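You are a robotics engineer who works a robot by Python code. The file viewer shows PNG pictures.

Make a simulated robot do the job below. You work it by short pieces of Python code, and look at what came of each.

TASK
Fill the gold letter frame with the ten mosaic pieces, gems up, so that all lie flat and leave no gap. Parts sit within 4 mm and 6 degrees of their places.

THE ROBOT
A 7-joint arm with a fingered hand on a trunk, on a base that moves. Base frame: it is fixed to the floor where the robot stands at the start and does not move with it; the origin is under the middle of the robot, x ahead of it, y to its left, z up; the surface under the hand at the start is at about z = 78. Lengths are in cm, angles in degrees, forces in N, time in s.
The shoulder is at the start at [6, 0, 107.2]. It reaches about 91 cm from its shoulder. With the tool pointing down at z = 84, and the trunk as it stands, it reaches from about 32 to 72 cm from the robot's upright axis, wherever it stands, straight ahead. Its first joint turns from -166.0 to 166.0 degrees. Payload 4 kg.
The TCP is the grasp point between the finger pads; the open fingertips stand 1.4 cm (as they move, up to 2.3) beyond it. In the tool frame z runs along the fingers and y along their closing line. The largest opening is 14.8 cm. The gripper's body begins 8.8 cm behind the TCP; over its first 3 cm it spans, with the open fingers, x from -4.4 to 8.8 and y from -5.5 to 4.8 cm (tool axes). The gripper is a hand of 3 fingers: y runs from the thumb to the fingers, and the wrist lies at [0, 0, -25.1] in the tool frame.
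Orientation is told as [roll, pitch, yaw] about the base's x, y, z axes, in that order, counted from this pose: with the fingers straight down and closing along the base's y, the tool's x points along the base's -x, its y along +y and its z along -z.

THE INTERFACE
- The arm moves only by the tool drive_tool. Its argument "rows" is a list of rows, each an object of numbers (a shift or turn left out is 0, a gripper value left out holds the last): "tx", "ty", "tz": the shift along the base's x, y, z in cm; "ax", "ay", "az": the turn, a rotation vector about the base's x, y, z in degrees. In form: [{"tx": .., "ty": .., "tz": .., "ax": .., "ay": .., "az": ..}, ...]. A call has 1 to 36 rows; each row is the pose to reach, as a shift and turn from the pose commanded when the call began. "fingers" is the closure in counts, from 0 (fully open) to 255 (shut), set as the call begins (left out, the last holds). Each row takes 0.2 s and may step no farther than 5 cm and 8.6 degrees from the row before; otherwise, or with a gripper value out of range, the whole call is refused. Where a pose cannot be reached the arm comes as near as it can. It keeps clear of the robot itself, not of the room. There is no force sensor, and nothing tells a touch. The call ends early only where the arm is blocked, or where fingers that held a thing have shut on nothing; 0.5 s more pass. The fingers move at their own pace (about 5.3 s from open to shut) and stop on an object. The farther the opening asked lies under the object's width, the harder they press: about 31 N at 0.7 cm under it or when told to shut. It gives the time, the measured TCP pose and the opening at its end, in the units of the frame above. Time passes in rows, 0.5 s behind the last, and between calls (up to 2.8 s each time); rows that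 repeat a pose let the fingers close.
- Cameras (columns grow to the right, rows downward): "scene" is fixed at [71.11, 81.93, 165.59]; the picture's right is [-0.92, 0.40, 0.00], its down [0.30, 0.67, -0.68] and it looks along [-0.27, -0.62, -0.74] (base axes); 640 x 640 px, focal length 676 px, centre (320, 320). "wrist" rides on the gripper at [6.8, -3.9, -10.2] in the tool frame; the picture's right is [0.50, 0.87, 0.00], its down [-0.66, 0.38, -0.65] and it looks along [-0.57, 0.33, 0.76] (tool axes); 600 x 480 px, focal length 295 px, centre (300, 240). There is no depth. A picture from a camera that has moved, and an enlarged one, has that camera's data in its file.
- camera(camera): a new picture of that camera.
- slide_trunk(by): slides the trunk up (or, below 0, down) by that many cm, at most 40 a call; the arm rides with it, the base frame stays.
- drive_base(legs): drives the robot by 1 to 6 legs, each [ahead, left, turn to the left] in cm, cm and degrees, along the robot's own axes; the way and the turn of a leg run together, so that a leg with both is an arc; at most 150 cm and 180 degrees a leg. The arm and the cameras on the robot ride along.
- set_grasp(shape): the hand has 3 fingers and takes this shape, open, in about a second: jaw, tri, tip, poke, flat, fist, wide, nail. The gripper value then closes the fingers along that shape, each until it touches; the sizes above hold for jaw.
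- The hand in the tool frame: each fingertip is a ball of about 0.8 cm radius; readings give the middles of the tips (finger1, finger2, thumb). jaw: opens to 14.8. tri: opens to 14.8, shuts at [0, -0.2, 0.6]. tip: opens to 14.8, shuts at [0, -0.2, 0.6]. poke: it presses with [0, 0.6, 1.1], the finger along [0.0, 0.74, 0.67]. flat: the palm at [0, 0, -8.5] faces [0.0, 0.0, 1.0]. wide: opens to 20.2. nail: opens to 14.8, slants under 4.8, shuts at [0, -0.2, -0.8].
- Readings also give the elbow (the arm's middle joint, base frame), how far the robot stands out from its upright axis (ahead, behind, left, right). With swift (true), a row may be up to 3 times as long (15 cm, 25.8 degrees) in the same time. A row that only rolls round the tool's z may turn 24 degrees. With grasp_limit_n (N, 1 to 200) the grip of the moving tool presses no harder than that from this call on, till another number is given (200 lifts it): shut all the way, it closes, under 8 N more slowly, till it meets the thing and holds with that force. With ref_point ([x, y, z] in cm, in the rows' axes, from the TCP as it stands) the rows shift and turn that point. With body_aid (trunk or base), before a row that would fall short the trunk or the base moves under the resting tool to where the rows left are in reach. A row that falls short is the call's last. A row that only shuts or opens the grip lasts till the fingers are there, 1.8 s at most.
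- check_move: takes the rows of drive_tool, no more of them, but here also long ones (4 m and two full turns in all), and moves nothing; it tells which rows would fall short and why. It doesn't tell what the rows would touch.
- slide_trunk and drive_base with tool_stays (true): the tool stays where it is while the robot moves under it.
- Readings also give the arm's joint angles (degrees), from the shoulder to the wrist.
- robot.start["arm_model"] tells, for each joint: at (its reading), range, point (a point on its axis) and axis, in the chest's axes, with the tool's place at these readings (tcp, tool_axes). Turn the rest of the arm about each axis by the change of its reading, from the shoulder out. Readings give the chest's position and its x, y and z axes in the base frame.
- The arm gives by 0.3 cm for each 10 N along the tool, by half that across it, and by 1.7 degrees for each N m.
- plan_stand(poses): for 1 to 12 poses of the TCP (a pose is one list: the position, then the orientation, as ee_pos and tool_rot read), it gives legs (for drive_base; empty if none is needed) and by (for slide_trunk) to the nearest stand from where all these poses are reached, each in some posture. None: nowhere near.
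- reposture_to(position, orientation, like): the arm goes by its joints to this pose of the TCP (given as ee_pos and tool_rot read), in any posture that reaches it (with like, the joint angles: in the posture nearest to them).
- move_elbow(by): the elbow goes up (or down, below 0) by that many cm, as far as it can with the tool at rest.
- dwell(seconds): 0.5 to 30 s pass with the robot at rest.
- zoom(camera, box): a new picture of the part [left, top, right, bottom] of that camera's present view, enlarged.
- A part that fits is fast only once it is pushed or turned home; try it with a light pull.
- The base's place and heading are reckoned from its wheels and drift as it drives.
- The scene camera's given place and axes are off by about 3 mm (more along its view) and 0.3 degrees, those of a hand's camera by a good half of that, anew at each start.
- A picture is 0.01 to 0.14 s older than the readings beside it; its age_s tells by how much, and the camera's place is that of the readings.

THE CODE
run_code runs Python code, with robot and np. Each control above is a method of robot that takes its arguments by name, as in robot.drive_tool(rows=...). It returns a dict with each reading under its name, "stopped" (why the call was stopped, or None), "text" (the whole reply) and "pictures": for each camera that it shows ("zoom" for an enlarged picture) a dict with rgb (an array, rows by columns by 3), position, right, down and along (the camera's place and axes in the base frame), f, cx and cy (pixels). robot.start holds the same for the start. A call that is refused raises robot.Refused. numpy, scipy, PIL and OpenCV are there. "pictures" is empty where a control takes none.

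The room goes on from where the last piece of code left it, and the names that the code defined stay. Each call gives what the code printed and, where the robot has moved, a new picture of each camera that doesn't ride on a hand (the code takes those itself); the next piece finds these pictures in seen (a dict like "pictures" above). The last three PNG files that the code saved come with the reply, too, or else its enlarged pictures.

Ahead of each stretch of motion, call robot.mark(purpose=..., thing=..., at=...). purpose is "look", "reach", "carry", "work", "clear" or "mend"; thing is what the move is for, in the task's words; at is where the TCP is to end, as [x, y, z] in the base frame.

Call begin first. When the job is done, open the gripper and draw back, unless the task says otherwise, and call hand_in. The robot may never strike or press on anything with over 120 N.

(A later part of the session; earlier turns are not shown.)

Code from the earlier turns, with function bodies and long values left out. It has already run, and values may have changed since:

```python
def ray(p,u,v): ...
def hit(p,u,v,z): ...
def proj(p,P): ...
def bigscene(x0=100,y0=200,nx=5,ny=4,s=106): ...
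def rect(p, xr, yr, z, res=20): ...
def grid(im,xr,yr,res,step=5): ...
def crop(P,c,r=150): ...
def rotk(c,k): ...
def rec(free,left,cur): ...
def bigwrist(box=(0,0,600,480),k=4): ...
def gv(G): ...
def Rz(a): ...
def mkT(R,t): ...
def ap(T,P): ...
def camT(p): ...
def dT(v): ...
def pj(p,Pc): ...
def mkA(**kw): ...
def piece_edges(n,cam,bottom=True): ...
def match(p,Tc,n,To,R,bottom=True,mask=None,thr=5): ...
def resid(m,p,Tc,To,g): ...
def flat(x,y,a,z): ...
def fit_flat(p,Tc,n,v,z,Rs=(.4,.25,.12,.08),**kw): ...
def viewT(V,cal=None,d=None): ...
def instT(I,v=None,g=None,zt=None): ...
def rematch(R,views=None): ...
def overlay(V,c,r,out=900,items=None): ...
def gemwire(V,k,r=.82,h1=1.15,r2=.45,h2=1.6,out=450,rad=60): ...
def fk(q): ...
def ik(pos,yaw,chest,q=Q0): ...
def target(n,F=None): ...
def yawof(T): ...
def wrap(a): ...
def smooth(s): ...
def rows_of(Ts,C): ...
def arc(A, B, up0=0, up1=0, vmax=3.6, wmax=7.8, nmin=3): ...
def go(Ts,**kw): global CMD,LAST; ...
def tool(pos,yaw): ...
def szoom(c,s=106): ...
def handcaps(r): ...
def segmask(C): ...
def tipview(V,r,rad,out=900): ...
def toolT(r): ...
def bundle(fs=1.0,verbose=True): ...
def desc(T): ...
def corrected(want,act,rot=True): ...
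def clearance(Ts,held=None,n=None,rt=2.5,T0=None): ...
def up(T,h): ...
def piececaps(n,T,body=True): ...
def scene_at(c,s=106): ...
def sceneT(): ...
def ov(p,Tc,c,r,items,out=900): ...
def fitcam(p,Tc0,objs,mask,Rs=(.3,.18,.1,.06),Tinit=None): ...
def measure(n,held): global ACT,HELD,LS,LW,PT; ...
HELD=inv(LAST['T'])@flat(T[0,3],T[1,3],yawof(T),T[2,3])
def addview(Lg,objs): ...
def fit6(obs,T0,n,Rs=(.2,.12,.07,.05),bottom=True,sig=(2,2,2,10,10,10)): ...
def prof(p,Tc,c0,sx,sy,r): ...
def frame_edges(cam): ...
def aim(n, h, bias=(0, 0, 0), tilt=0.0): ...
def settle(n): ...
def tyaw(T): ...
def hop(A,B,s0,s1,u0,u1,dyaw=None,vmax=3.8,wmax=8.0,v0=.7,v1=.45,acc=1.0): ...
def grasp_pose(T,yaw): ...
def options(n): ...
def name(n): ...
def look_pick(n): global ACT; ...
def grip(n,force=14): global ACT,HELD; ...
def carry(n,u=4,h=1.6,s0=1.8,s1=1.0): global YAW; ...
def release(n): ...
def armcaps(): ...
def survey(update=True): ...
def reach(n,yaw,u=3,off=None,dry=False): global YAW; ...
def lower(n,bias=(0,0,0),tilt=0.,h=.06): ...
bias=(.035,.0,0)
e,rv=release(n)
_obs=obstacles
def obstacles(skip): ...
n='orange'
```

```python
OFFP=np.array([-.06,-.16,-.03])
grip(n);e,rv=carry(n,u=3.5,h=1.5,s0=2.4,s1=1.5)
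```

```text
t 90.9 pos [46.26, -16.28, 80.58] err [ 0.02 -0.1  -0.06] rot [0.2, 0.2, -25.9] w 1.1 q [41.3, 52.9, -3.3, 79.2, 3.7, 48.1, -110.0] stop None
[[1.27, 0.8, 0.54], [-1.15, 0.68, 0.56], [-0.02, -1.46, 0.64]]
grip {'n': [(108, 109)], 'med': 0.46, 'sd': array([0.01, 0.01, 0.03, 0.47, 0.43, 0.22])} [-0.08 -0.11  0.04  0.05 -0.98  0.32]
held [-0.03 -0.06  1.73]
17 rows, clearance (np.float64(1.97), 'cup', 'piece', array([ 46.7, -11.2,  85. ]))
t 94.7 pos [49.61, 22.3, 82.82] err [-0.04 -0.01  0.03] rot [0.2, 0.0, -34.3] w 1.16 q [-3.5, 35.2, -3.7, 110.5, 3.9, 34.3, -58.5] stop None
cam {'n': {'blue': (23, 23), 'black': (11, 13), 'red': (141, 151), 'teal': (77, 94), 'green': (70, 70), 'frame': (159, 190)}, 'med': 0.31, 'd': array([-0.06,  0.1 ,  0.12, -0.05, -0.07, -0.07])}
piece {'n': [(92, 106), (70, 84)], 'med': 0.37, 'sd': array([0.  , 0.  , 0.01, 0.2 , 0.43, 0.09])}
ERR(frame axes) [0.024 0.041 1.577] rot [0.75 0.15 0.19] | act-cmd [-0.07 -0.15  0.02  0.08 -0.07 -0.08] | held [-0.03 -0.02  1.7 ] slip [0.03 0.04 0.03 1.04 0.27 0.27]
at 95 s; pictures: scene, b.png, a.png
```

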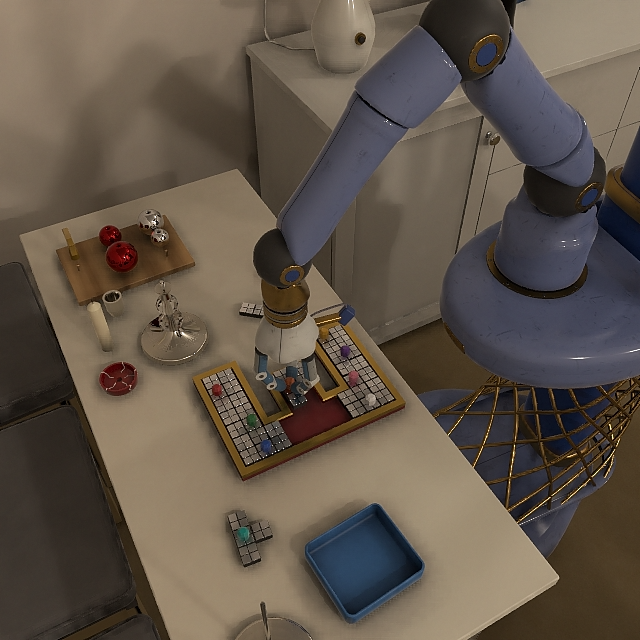

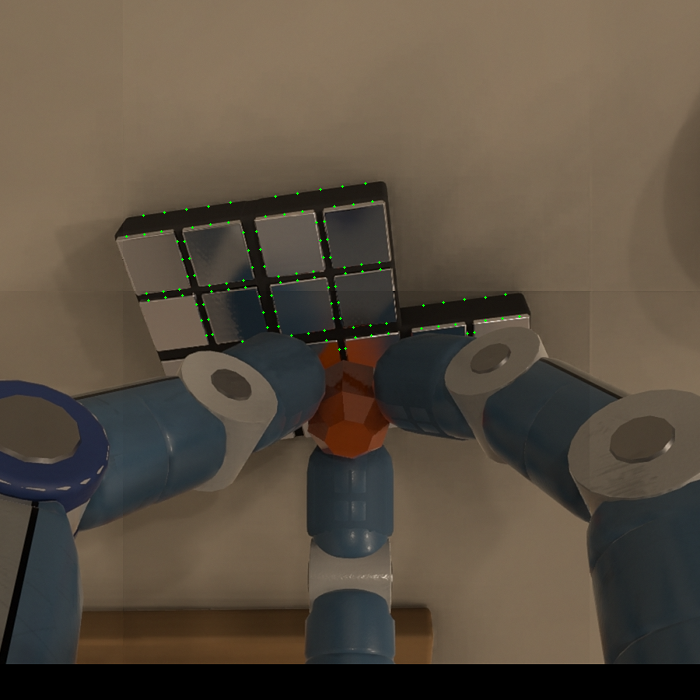

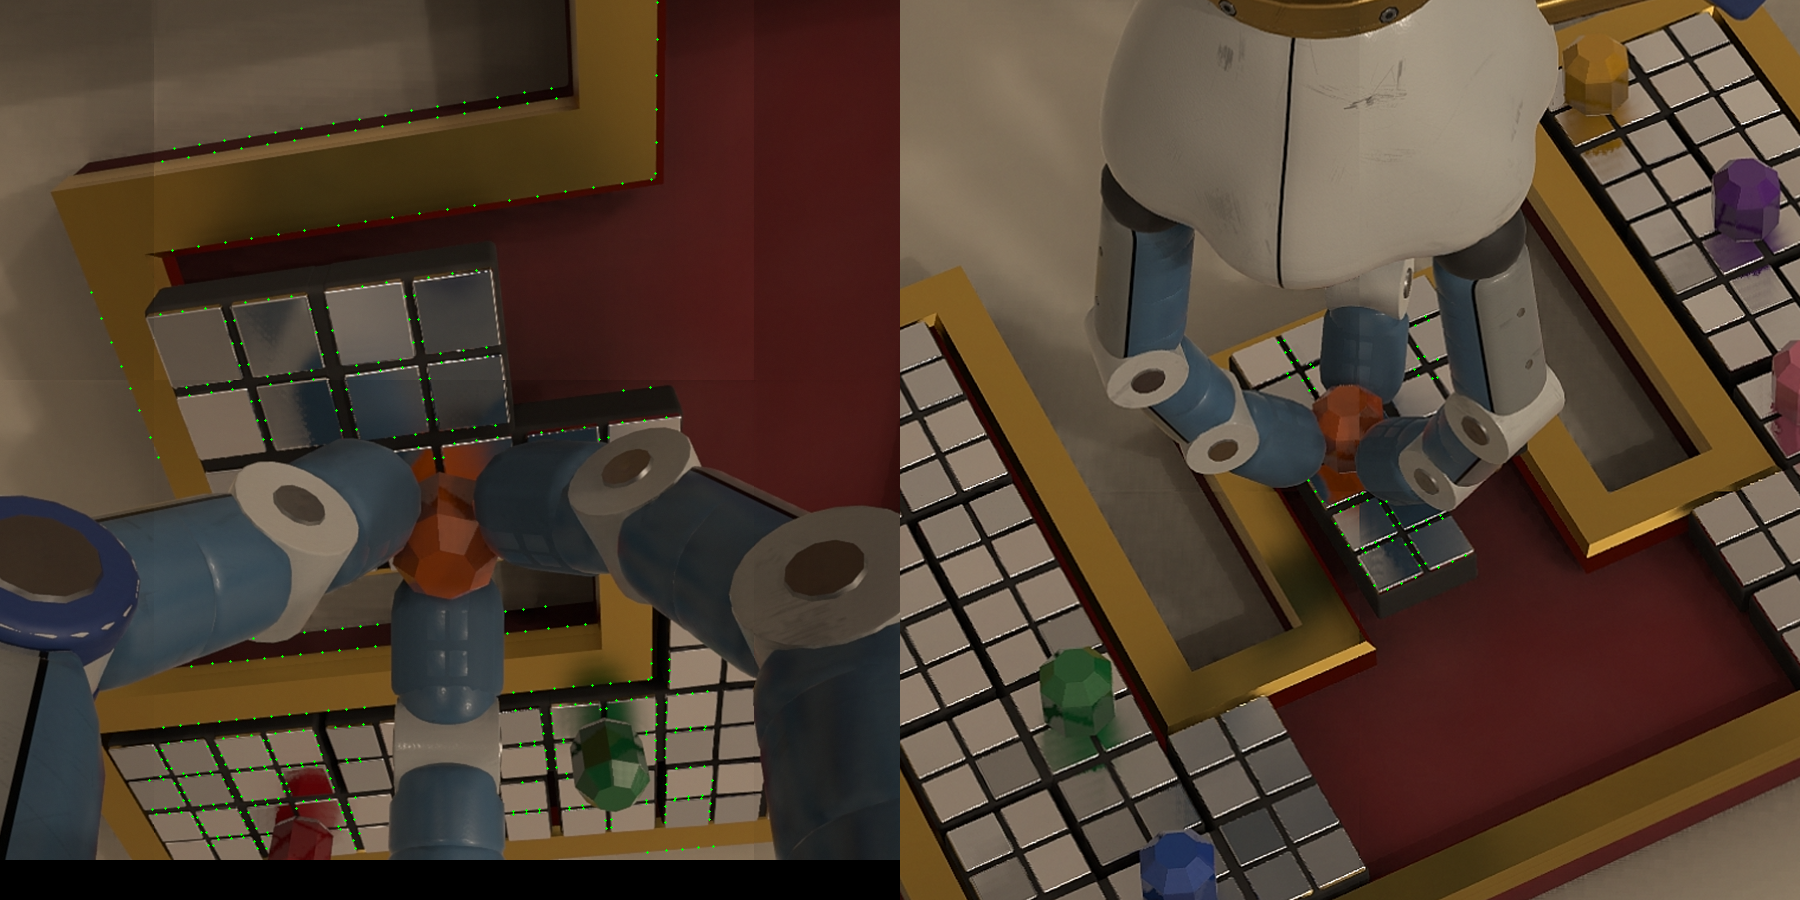

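```python
e,rv=lower(n,(.03,-.06,0))
assert e[2]<.16 and np.abs(rv).max()<2
e,rv=release(n)
assert e[2]<.12 and np.abs(rv).max()<1.3
OFF=np.array([-.13,-.12,-.02])
n='black';reach(n,-28)
S,it=survey()
```

```text
t 96.1 pos [49.66, 22.14, 81.47] err [-0.   -0.07  0.19] rot [0.2, -0.1, -34.3] w 1.18 q [-3.2, 37.2, -3.4, 110.5, 4.0, 32.3, -58.7] stop None
cam {'n': {'blue': (21, 21), 'red': (64, 69), 'teal': (27, 41), 'green': (59, 59), 'frame': (170, 172)}, 'med': 0.27, 'd': array([-0.08, -0.03,  0.19, -0.08,  0.01,  0.02])}
piece {'n': [(100, 106), (76, 81)], 'med': 0.46, 'sd': array([0.  , 0.01, 0.01, 0.2 , 0.45, 0.09])}
ERR(frame axes) [ 0.04  -0.046  0.065] rot [ 0.05  0.33 -0.65] | act-cmd [-0.06 -0.12  0.03  0.09 -0.08  0.13] | held [-0.04 -0.03  1.71] slip [ 0.   -0.02 -0.01 -0.7   0.23 -0.86]
open clearance (np.float64(2.93), 'green', 'hand', array([49.7, 22.2, 81.3]))
t 97.4 pos [49.66, 22.14, 81.46] err [-0.   -0.07  0.18] rot [0.2, -0.1, -34.3] w 3.42 q [-3.2, 37.2, -3.4, 110.5, 4.0, 32.3, -58.7] stop None
cam {'n': {'blue': (55, 55), 'red': (75, 81), 'teal': (24, 36), 'green': (87, 87), 'frame': (176, 178)}, 'med': 0.3, 'd': array([-0.07, -0.03,  0.19, -0.08,  0.  ,  0.03])}
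piece {'n': [(121, 127), (132, 137)], 'med': 0.52, 'sd': array([0.  , 0.  , 0.01, 0.17, 0.3 , 0.09])}
ERR(frame axes) [ 0.04  -0.04   0.072] rot [-0.15 -0.12 -0.56] | act-cmd [-0.07 -0.12  0.02  0.09 -0.07  0.14] | held [-0.04 -0.02  1.69] slip [ 0.01  0.01  0.02 -0.22 -0.44  0.08]
15 rows, clearance (np.float64(0.6), 'orange', 'hand', array([49.7, 22.2, 82. ])) yaw -34.3814806272836 -28.3670783091519
every row is in reach
t 100.7 pos [43.27, 6.12, 80.82] err [ 0.04  0.01 -0.01] rot [-0.2, 0.0, -28.6] w 3.58 q [19.4, 34.7, -4.0, 117.5, 4.4, 28.1, -88.1] stop None
cam {'n': {'orange': (97, 99), 'black': (188, 189), 'purple': (24, 24), 'yellow': (89, 90), 'frame': (80, 107)}, 'med': 0.49, 'd': array([-0.02,  0.01,  0.16, -0.01,  0.08,  0.09])}
gem in tool [-0.08  0.05  2.01] act-cmd [-0.14 -0.07 -0.02 -0.24  0.09 -0.15]
frame moved [-0.    -0.001  0.006] 400 0.002
yellow off [-0.011 -0.079] -0.01 moved [0.004 0.002] (95, 95) 0.0069
purple off [-0.011 -0.152] -0.24 moved [0.    0.001] (125, 125) 0.0074
pink off [0.08  0.013] 0.06 moved [-0.003 -0.001] (176, 176) 0.006
red off [ 0.074 -0.073] -0.08 moved [-0.  0.] (222, 222) 0.0066
white off [-0.005  0.055] 0.25 moved [-0.002 -0.   ] (137, 137) 0.0072
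green off [0.082 0.008] -0.0 moved [-0. -0.] (170, 170) 0.0053
blue off [0.079 0.041] 0.05 moved [ 0. -0.] (185, 185) 0.0063
orange off [ 0.043 -0.038] -0.6 moved [0.003 0.002] (179, 179) 0.0057
at 101 s; pictures: scene, a.png, b.png
```

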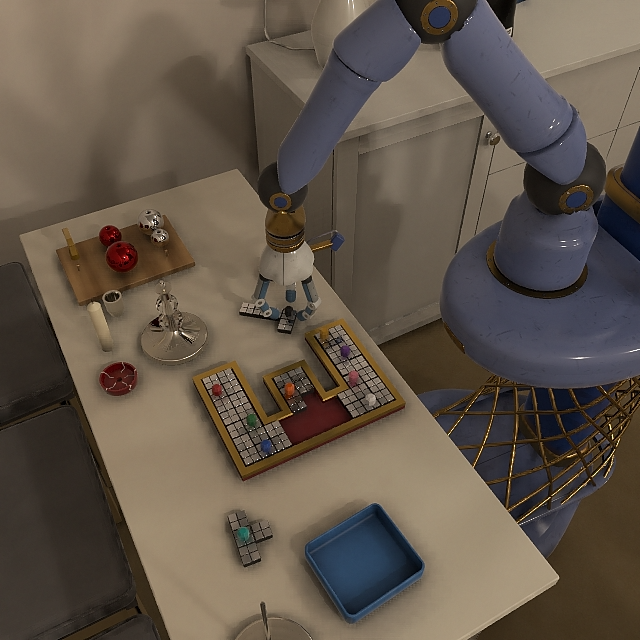

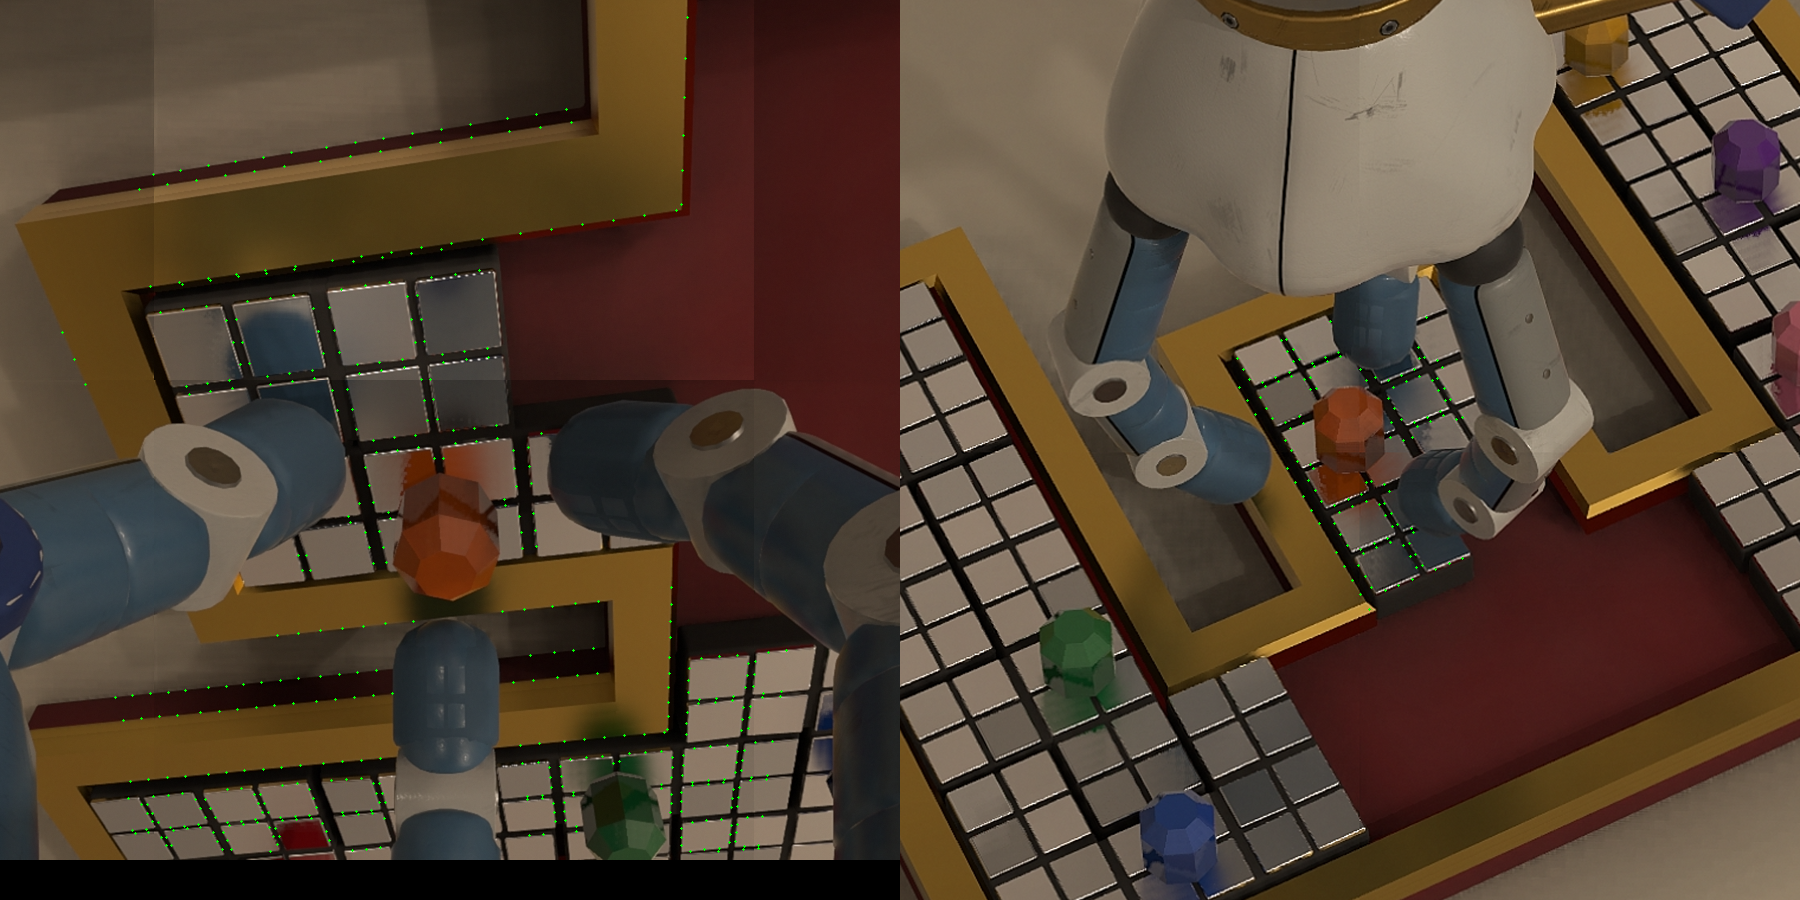

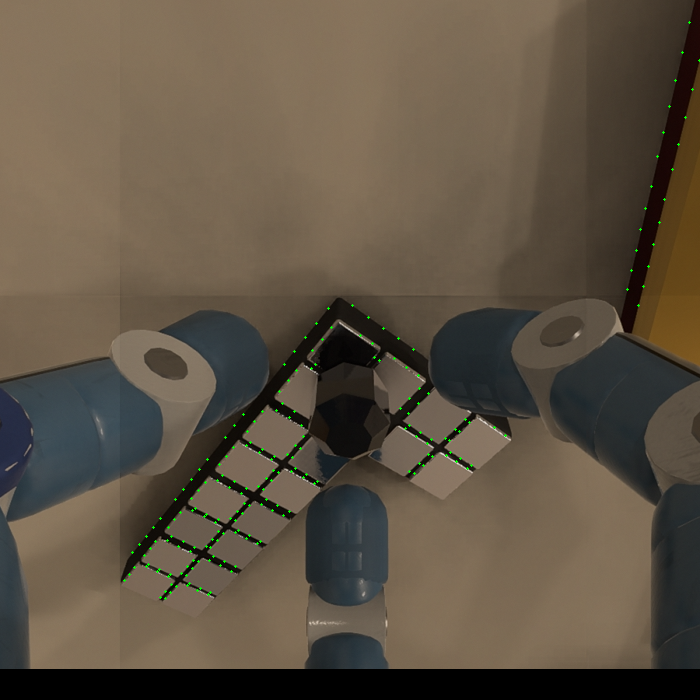

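```python
OFFP=np.array([-.03,-.14,-.03])
grip(n,20);e,rv=carry(n,u=3,h=2.3,s0=3.2,s1=1.6)
```

```text
t 102.0 pos [43.18, 6.01, 80.7] err [-0.06 -0.05  0.12] rot [-0.2, -0.1, -28.6] w 1.08 q [19.6, 35.0, -4.0, 117.3, 4.4, 27.9, -88.2] stop None
[[1.34, 0.7, 0.74], [-1.32, 0.75, 0.6], [0.09, -1.45, 0.63]]
grip {'n': [(114, 120)], 'med': 0.63, 'sd': array([0.04, 0.01, 0.06, 0.38, 0.37, 0.15])} [-0.02  0.    0.02  0.19  0.57  0.36]
held [-0.03  0.08  1.75]
22 rows, clearance (np.float64(2.26), 'blue', 'hand', array([51.6, 30. , 83.6]))
t 106.7 pos [51.66, 30.0, 83.58] err [ 0.02  0.05 -0.03] rot [0.2, 0.1, -169.1] w 1.16 q [-36.2, 42.5, -34.6, 104.1, 33.4, 43.8, 63.0] stop None
cam {'n': {'orange': (107, 108), 'blue': (164, 173), 'pink': (67, 67), 'red': (181, 182), 'green': (147, 148), 'frame': (88, 136)}, 'med': 0.42, 'd': array([ 0.24, -0.09,  0.06,  0.01,  0.05,  0.08])}
piece {'n': [(107, 117), (96, 109)], 'med': 0.63, 'sd': array([0.01, 0.02, 0.03, 0.42, 0.23, 0.14])}
ERR(frame axes) [ 0.074 -0.095  2.349] rot [-0.49  0.09  0.17] | act-cmd [ 0.1  -0.11  0.02  0.19  0.13  0.27] | held [-0.11  0.17  1.74] slip [ 0.06  0.1   0.01  0.06 -0.22 -0.1 ]
at 107 s; pictures: scene, b.png, a.png
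```

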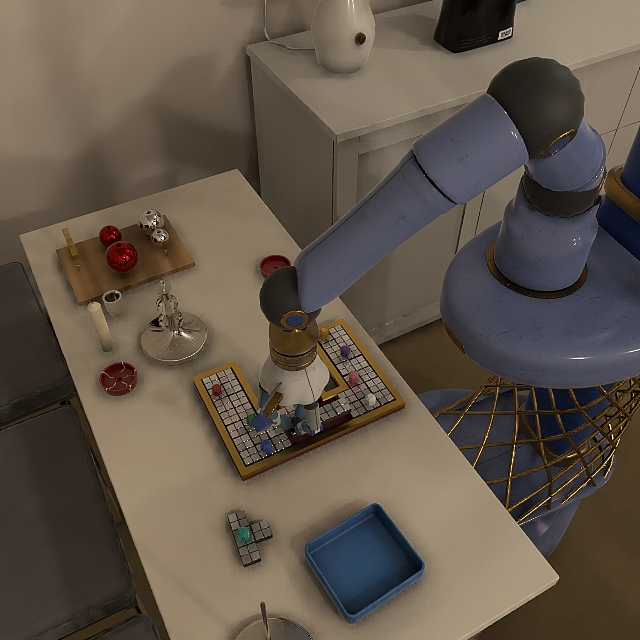

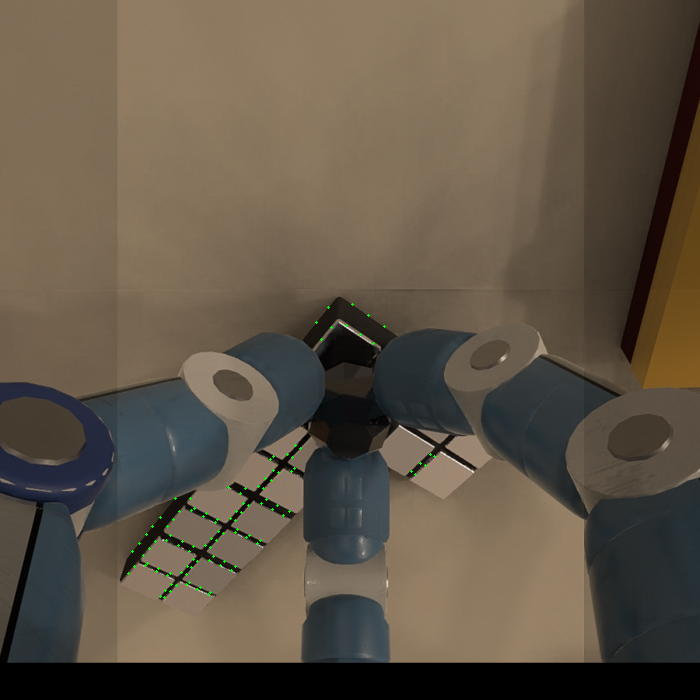

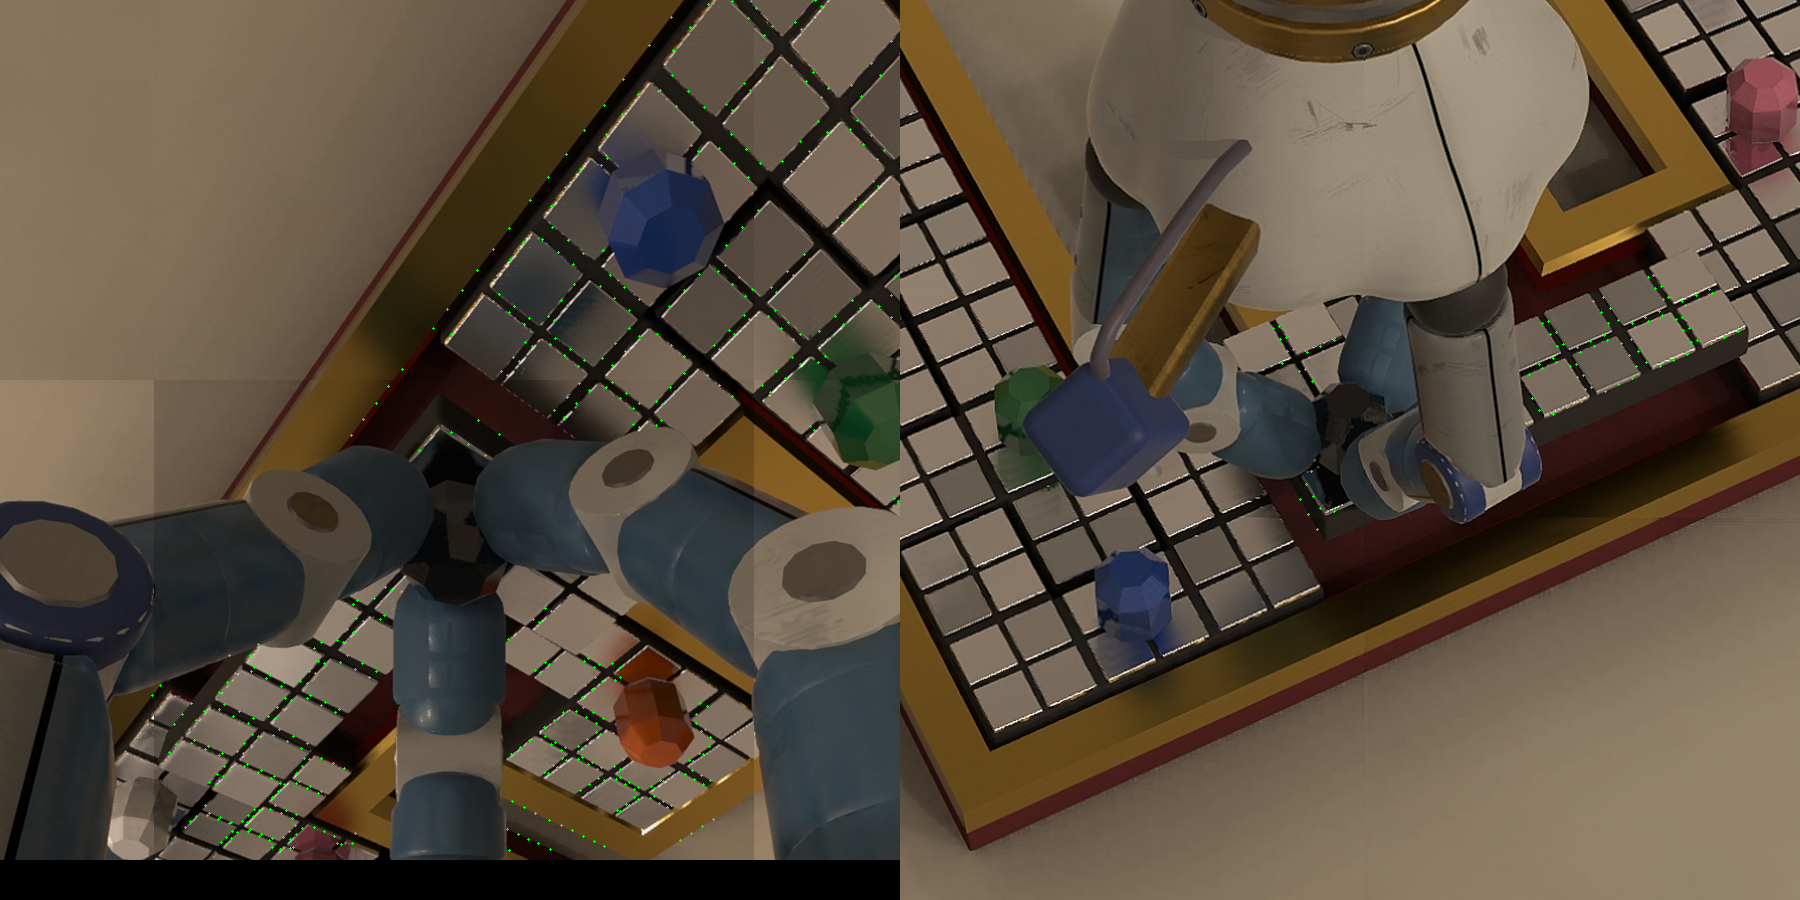

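```python
def lower(n,bias=(0,0,0),tilt=0.,h=.06):
    h0=PT[2,3]-target(n)[2,3];B=aim(n,h,bias,tilt)
    hs=[x for x in(1.9,1.45,1.1,.88,.62,.32) if h+.1<x<h0-.02]+[h]
    go([up(B,x-h) for x in hs]);return measure(n,HELD)
bias=(.06,.035,0)
e,rv=lower(n,bias,h=1.2)
```

```text
t 107.6 pos [51.64, 30.0, 82.41] err [ 0.02 -0.08 -0.05] rot [0.1, 0.1, -169.5] w 1.16 q [-35.8, 43.8, -33.7, 104.2, 34.4, 42.4, 62.9] stop None
cam {'n': {'orange': (118, 118), 'blue': (156, 168), 'pink': (43, 43), 'red': (175, 178), 'green': (143, 143), 'white': (18, 18), 'frame': (107, 162)}, 'med': 0.49, 'd': array([ 0.21, -0.13,  0.08,  0.07,  0.06, -0.  ])}
piece {'n': [(102, 117), (93, 105)], 'med': 0.43, 'sd': array([0.01, 0.01, 0.03, 0.41, 0.21, 0.13])}
ERR(frame axes) [0.052 0.018 1.211] rot [-0.44  0.02 -0.25] | act-cmd [ 0.08 -0.14  0.01  0.22  0.14 -0.04] | held [-0.1   0.16  1.73] slip [-0.01 -0.01  0.01 -0.07  0.06  0.06]
at 108 s; pictures: scene, a.png
```

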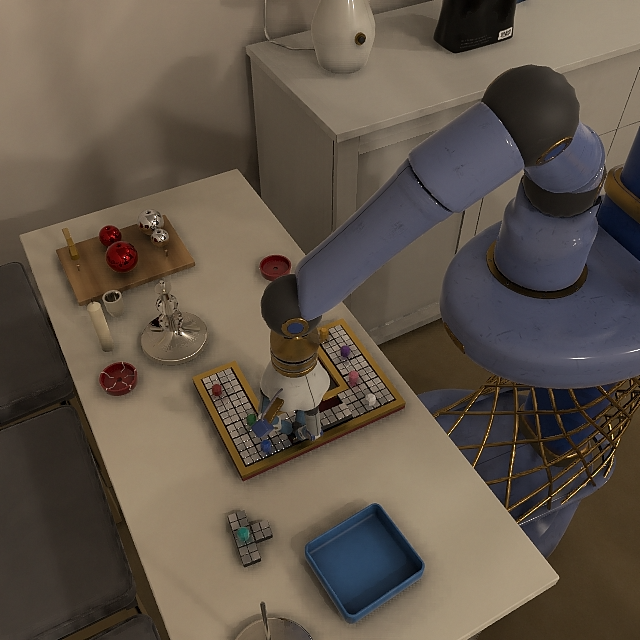

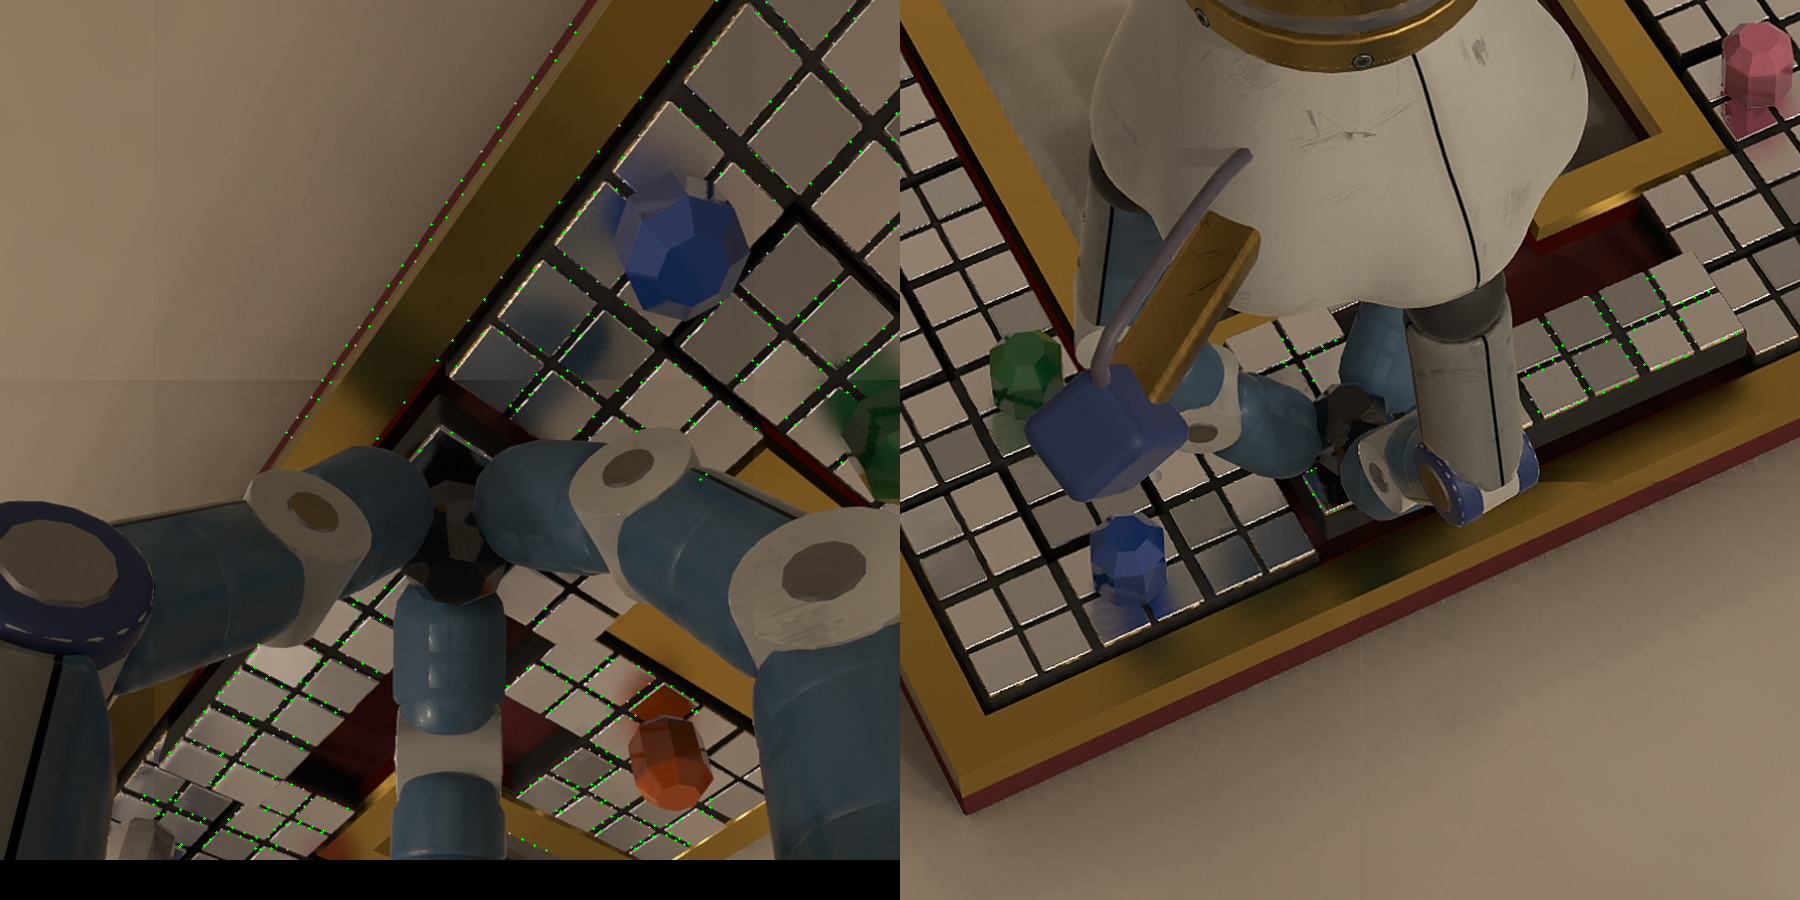

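```python
e,rv=lower(n,(.06,.03,-.15))
assert e[2]<.16 and np.abs(rv).max()<2
OPEN=195
e,rv=release(n)
assert e[2]<.12 and np.abs(rv).max()<1.3
OFF=np.array([.1,-.17,-.05])
n='teal';reach(n,-160)
S,it=survey()
```

```text
t 108.9 pos [51.58, 30.11, 81.29] err [-0.04  0.02 -0.02] rot [0.1, 0.2, -169.5] w 1.16 q [-35.0, 45.0, -32.7, 104.3, 35.2, 41.1, 62.2] stop None
cam {'n': {'orange': (92, 92), 'blue': (147, 155), 'pink': (18, 18), 'red': (172, 176), 'green': (143, 143), 'white': (26, 26), 'frame': (107, 139)}, 'med': 0.53, 'd': array([ 0.19, -0.12,  0.08, -0.05,  0.06,  0.03])}
piece {'n': [(109, 116), (98, 110)], 'med': 0.54, 'sd': array([0.01, 0.01, 0.03, 0.38, 0.17, 0.11])}
ERR(frame axes) [0.042 0.044 0.083] rot [-0.36 -0.15 -0.08] | act-cmd [ 0.06 -0.15 -0.01  0.21  0.16 -0.12] | held [-0.09  0.14  1.69] slip [-0.01 -0.02  0.04 -0.06  0.15  0.15]
open clearance (np.float64(0.29), 'blue', 'hand', array([51.6, 30.1, 81.3]))
t 110.3 pos [51.59, 30.12, 81.27] err [-0.03  0.03 -0.04] rot [0.1, 0.2, -169.5] w 3.35 q [-35.0, 45.0, -32.7, 104.2, 35.2, 41.1, 62.2] stop None
cam {'n': {'orange': (99, 99), 'blue': (121, 122), 'pink': (17, 17), 'red': (168, 174), 'green': (89, 94), 'white': (39, 39), 'frame': (132, 160)}, 'med': 0.47, 'd': array([ 0.2 , -0.11,  0.07, -0.06,  0.07,  0.02])}
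piece {'n': [(177, 181), (123, 137)], 'med': 0.53, 'sd': array([0.01, 0.01, 0.02, 0.25, 0.12, 0.08])}
ERR(frame axes) [0.035 0.04  0.07 ] rot [-0.12 -0.09 -0.05] | act-cmd [ 0.07 -0.14 -0.02  0.21  0.14 -0.14] | held [-0.1   0.15  1.68] slip [ 0.01  0.01  0.   -0.25 -0.02  0.05]
15 rows, clearance (np.float64(0.35), 'blue', 'hand', array([51.6, 30.1, 81.5])) yaw -169.39979531820316 -159.85396248031708
every row is in reach
t 113.6 pos [63.99, 41.22, 80.82] err [-0.02 -0.08 -0.04] rot [0.1, -0.1, -159.9] w 3.35 q [-32.4, 65.8, -29.9, 58.6, 30.8, 62.5, 73.6] stop None
cam {'n': {'teal': (120, 120), 'frame': (17, 17)}, 'med': 0.4, 'd': array([ 0.17, -0.11, -0.02, -0.25, -0.05,  0.23])}
gem in tool [-0.02  0.05  2.01] act-cmd [ 0.08 -0.19 -0.05  0.26  0.11  0.1 ]
frame moved [ 0.002 -0.001  0.006] 128 0.0024
yellow hidden
purple hidden
pink off [0.087 0.011] 0.18 moved [ 0.008 -0.002] (72, 72) 0.005
red hidden
white off [-0.004  0.055] 0.26 moved [0.001 0.   ] (137, 137) 0.0067
green hidden
blue hidden
orange hidden
black off [0.041 0.046] -0.08 moved [0.005 0.006] (131, 132) 0.0069
at 114 s; pictures: scene, a.png, b.png
```

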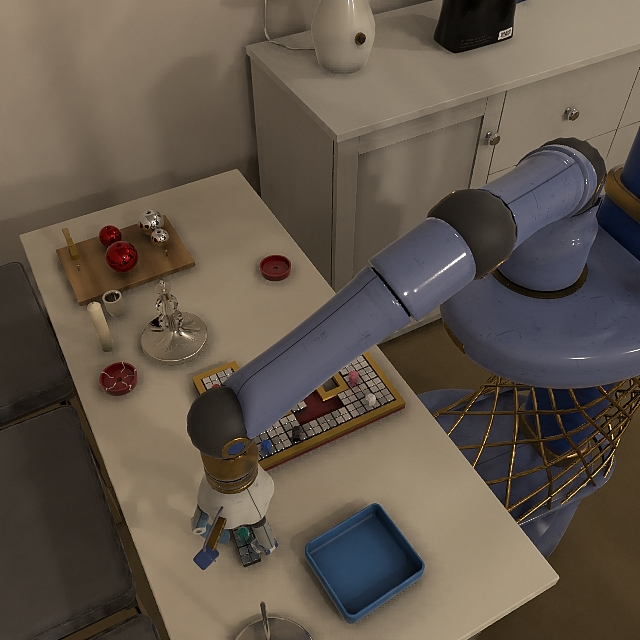

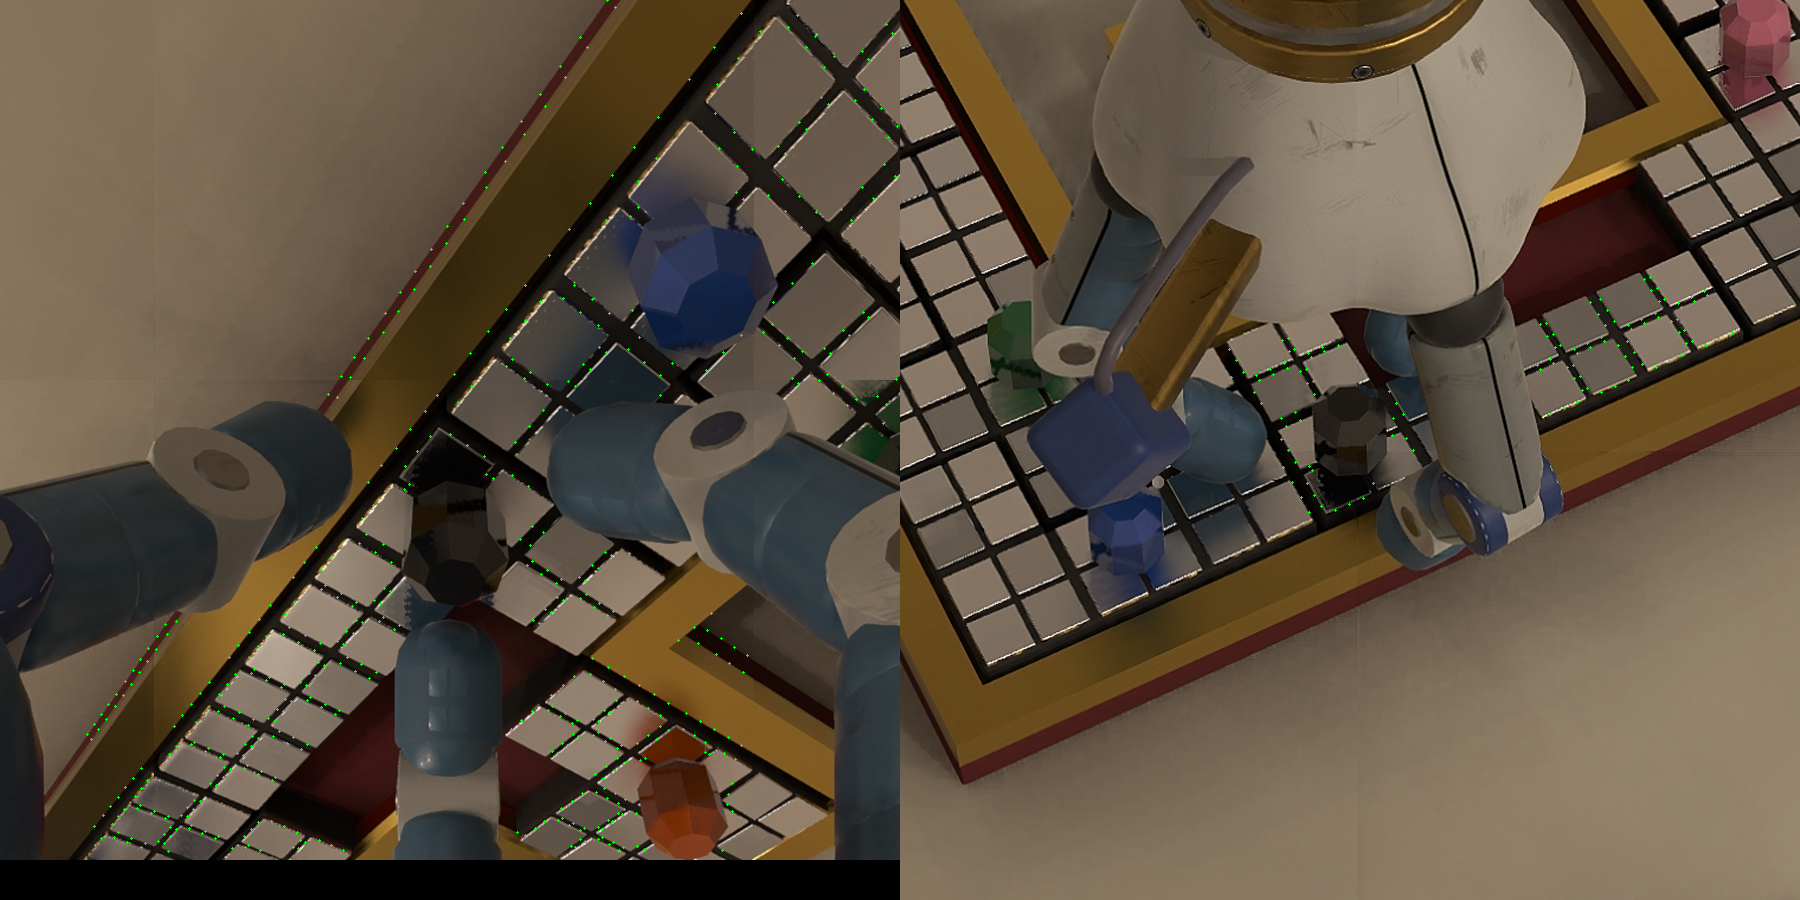

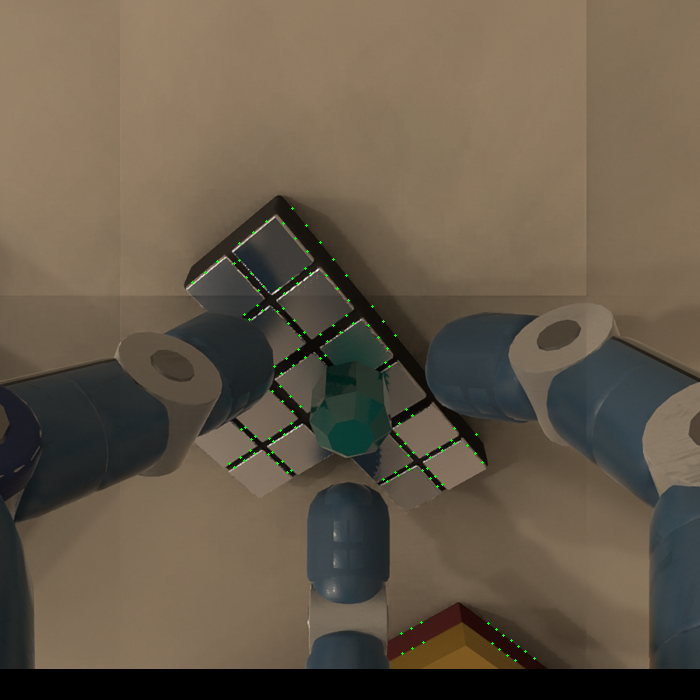

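```python
OFFP=np.array([-.05,-.14,-.03])
grip(n,14);e,rv=carry(n,u=3,h=2.0,s0=3.0,s1=1.5)
assert np.abs(e[:2]).max()<.3 and np.abs(rv).max()<4
bias=(.055,.025,0)
e,rv=lower(n,bias,h=1.2)
```

```text
t 114.9 pos [64.11, 41.17, 80.59] err [ 0.07 -0.16 -0.03] rot [0.1, -0.1, -159.9] w 1.07 q [-32.3, 66.0, -29.9, 58.5, 30.8, 62.3, 73.6] stop None
[[1.3, 0.74, 0.5], [-1.31, 0.8, 0.62], [0.01, -1.08, 0.65]]
grip {'n': [(70, 70)], 'med': 0.49, 'sd': array([0.02, 0.02, 0.04, 0.44, 0.48, 0.17])} [ 0.15 -0.22  0.05  0.16 -0.41 -2.13]
held [0.   0.34 1.71]
17 rows, clearance (np.float64(0.93), 'black', 'piece', array([46.5, 26.9, 83.3]))
t 118.8 pos [46.55, 26.93, 83.24] err [ 0.04  0.04 -0.04] rot [0.0, -0.1, -61.8] w 1.14 q [-16.2, 31.9, -10.8, 116.8, 10.3, 32.1, -30.1] stop None
cam {'n': {'orange': (36, 40), 'blue': (35, 35), 'black': (76, 80), 'pink': (170, 171), 'green': (95, 95), 'purple': (112, 117), 'white': (44, 44), 'yellow': (66, 67), 'frame': (92, 152)}, 'med': 0.53, 'd': array([ 0.04,  0.14,  0.04, -0.07,  0.05,  0.02])}
piece {'n': [(63, 75), (55, 69)], 'med': 0.48, 'sd': array([0.01, 0.01, 0.01, 0.5 , 0.36, 0.17])}
ERR(frame axes) [0.043 0.004 2.111] rot [-0.7   0.73 -0.38] | act-cmd [-0.04 -0.1   0.06 -0.08 -0.21 -0.1 ] | held [-0.03  0.36  1.69] slip [-0.02 -0.04  0.02  0.6   0.22 -0.28]
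t 119.7 pos [46.46, 26.84, 82.37] err [-0.06 -0.07  0.01] rot [-0.1, -0.2, -61.3] w 1.14 q [-16.9, 33.4, -11.7, 116.7, 12.1, 31.0, -32.1] stop None
cam {'n': {'orange': (50, 50), 'blue': (45, 45), 'black': (80, 86), 'pink': (169, 171), 'green': (67, 69), 'purple': (87, 91), 'white': (44, 44), 'yellow': (53, 54), 'frame': (76, 129)}, 'med': 0.52, 'd': array([-0.04,  0.06, -0.04, -0.05, -0.03,  0.07])}
piece {'n': [(63, 75), (54, 69)], 'med': 0.51, 'sd': array([0.01, 0.01, 0.01, 0.48, 0.43, 0.19])}
ERR(frame axes) [0.056 0.04  1.154] rot [-0.71  0.79  0.11] | act-cmd [-0.03 -0.1   0.   -0.12 -0.2   0.01] | held [-0.02  0.36  1.67] slip [ 0.01  0.01  0.03  0.02 -0.    0.01]
at 120 s; pictures: scene, b.png, a.png
```

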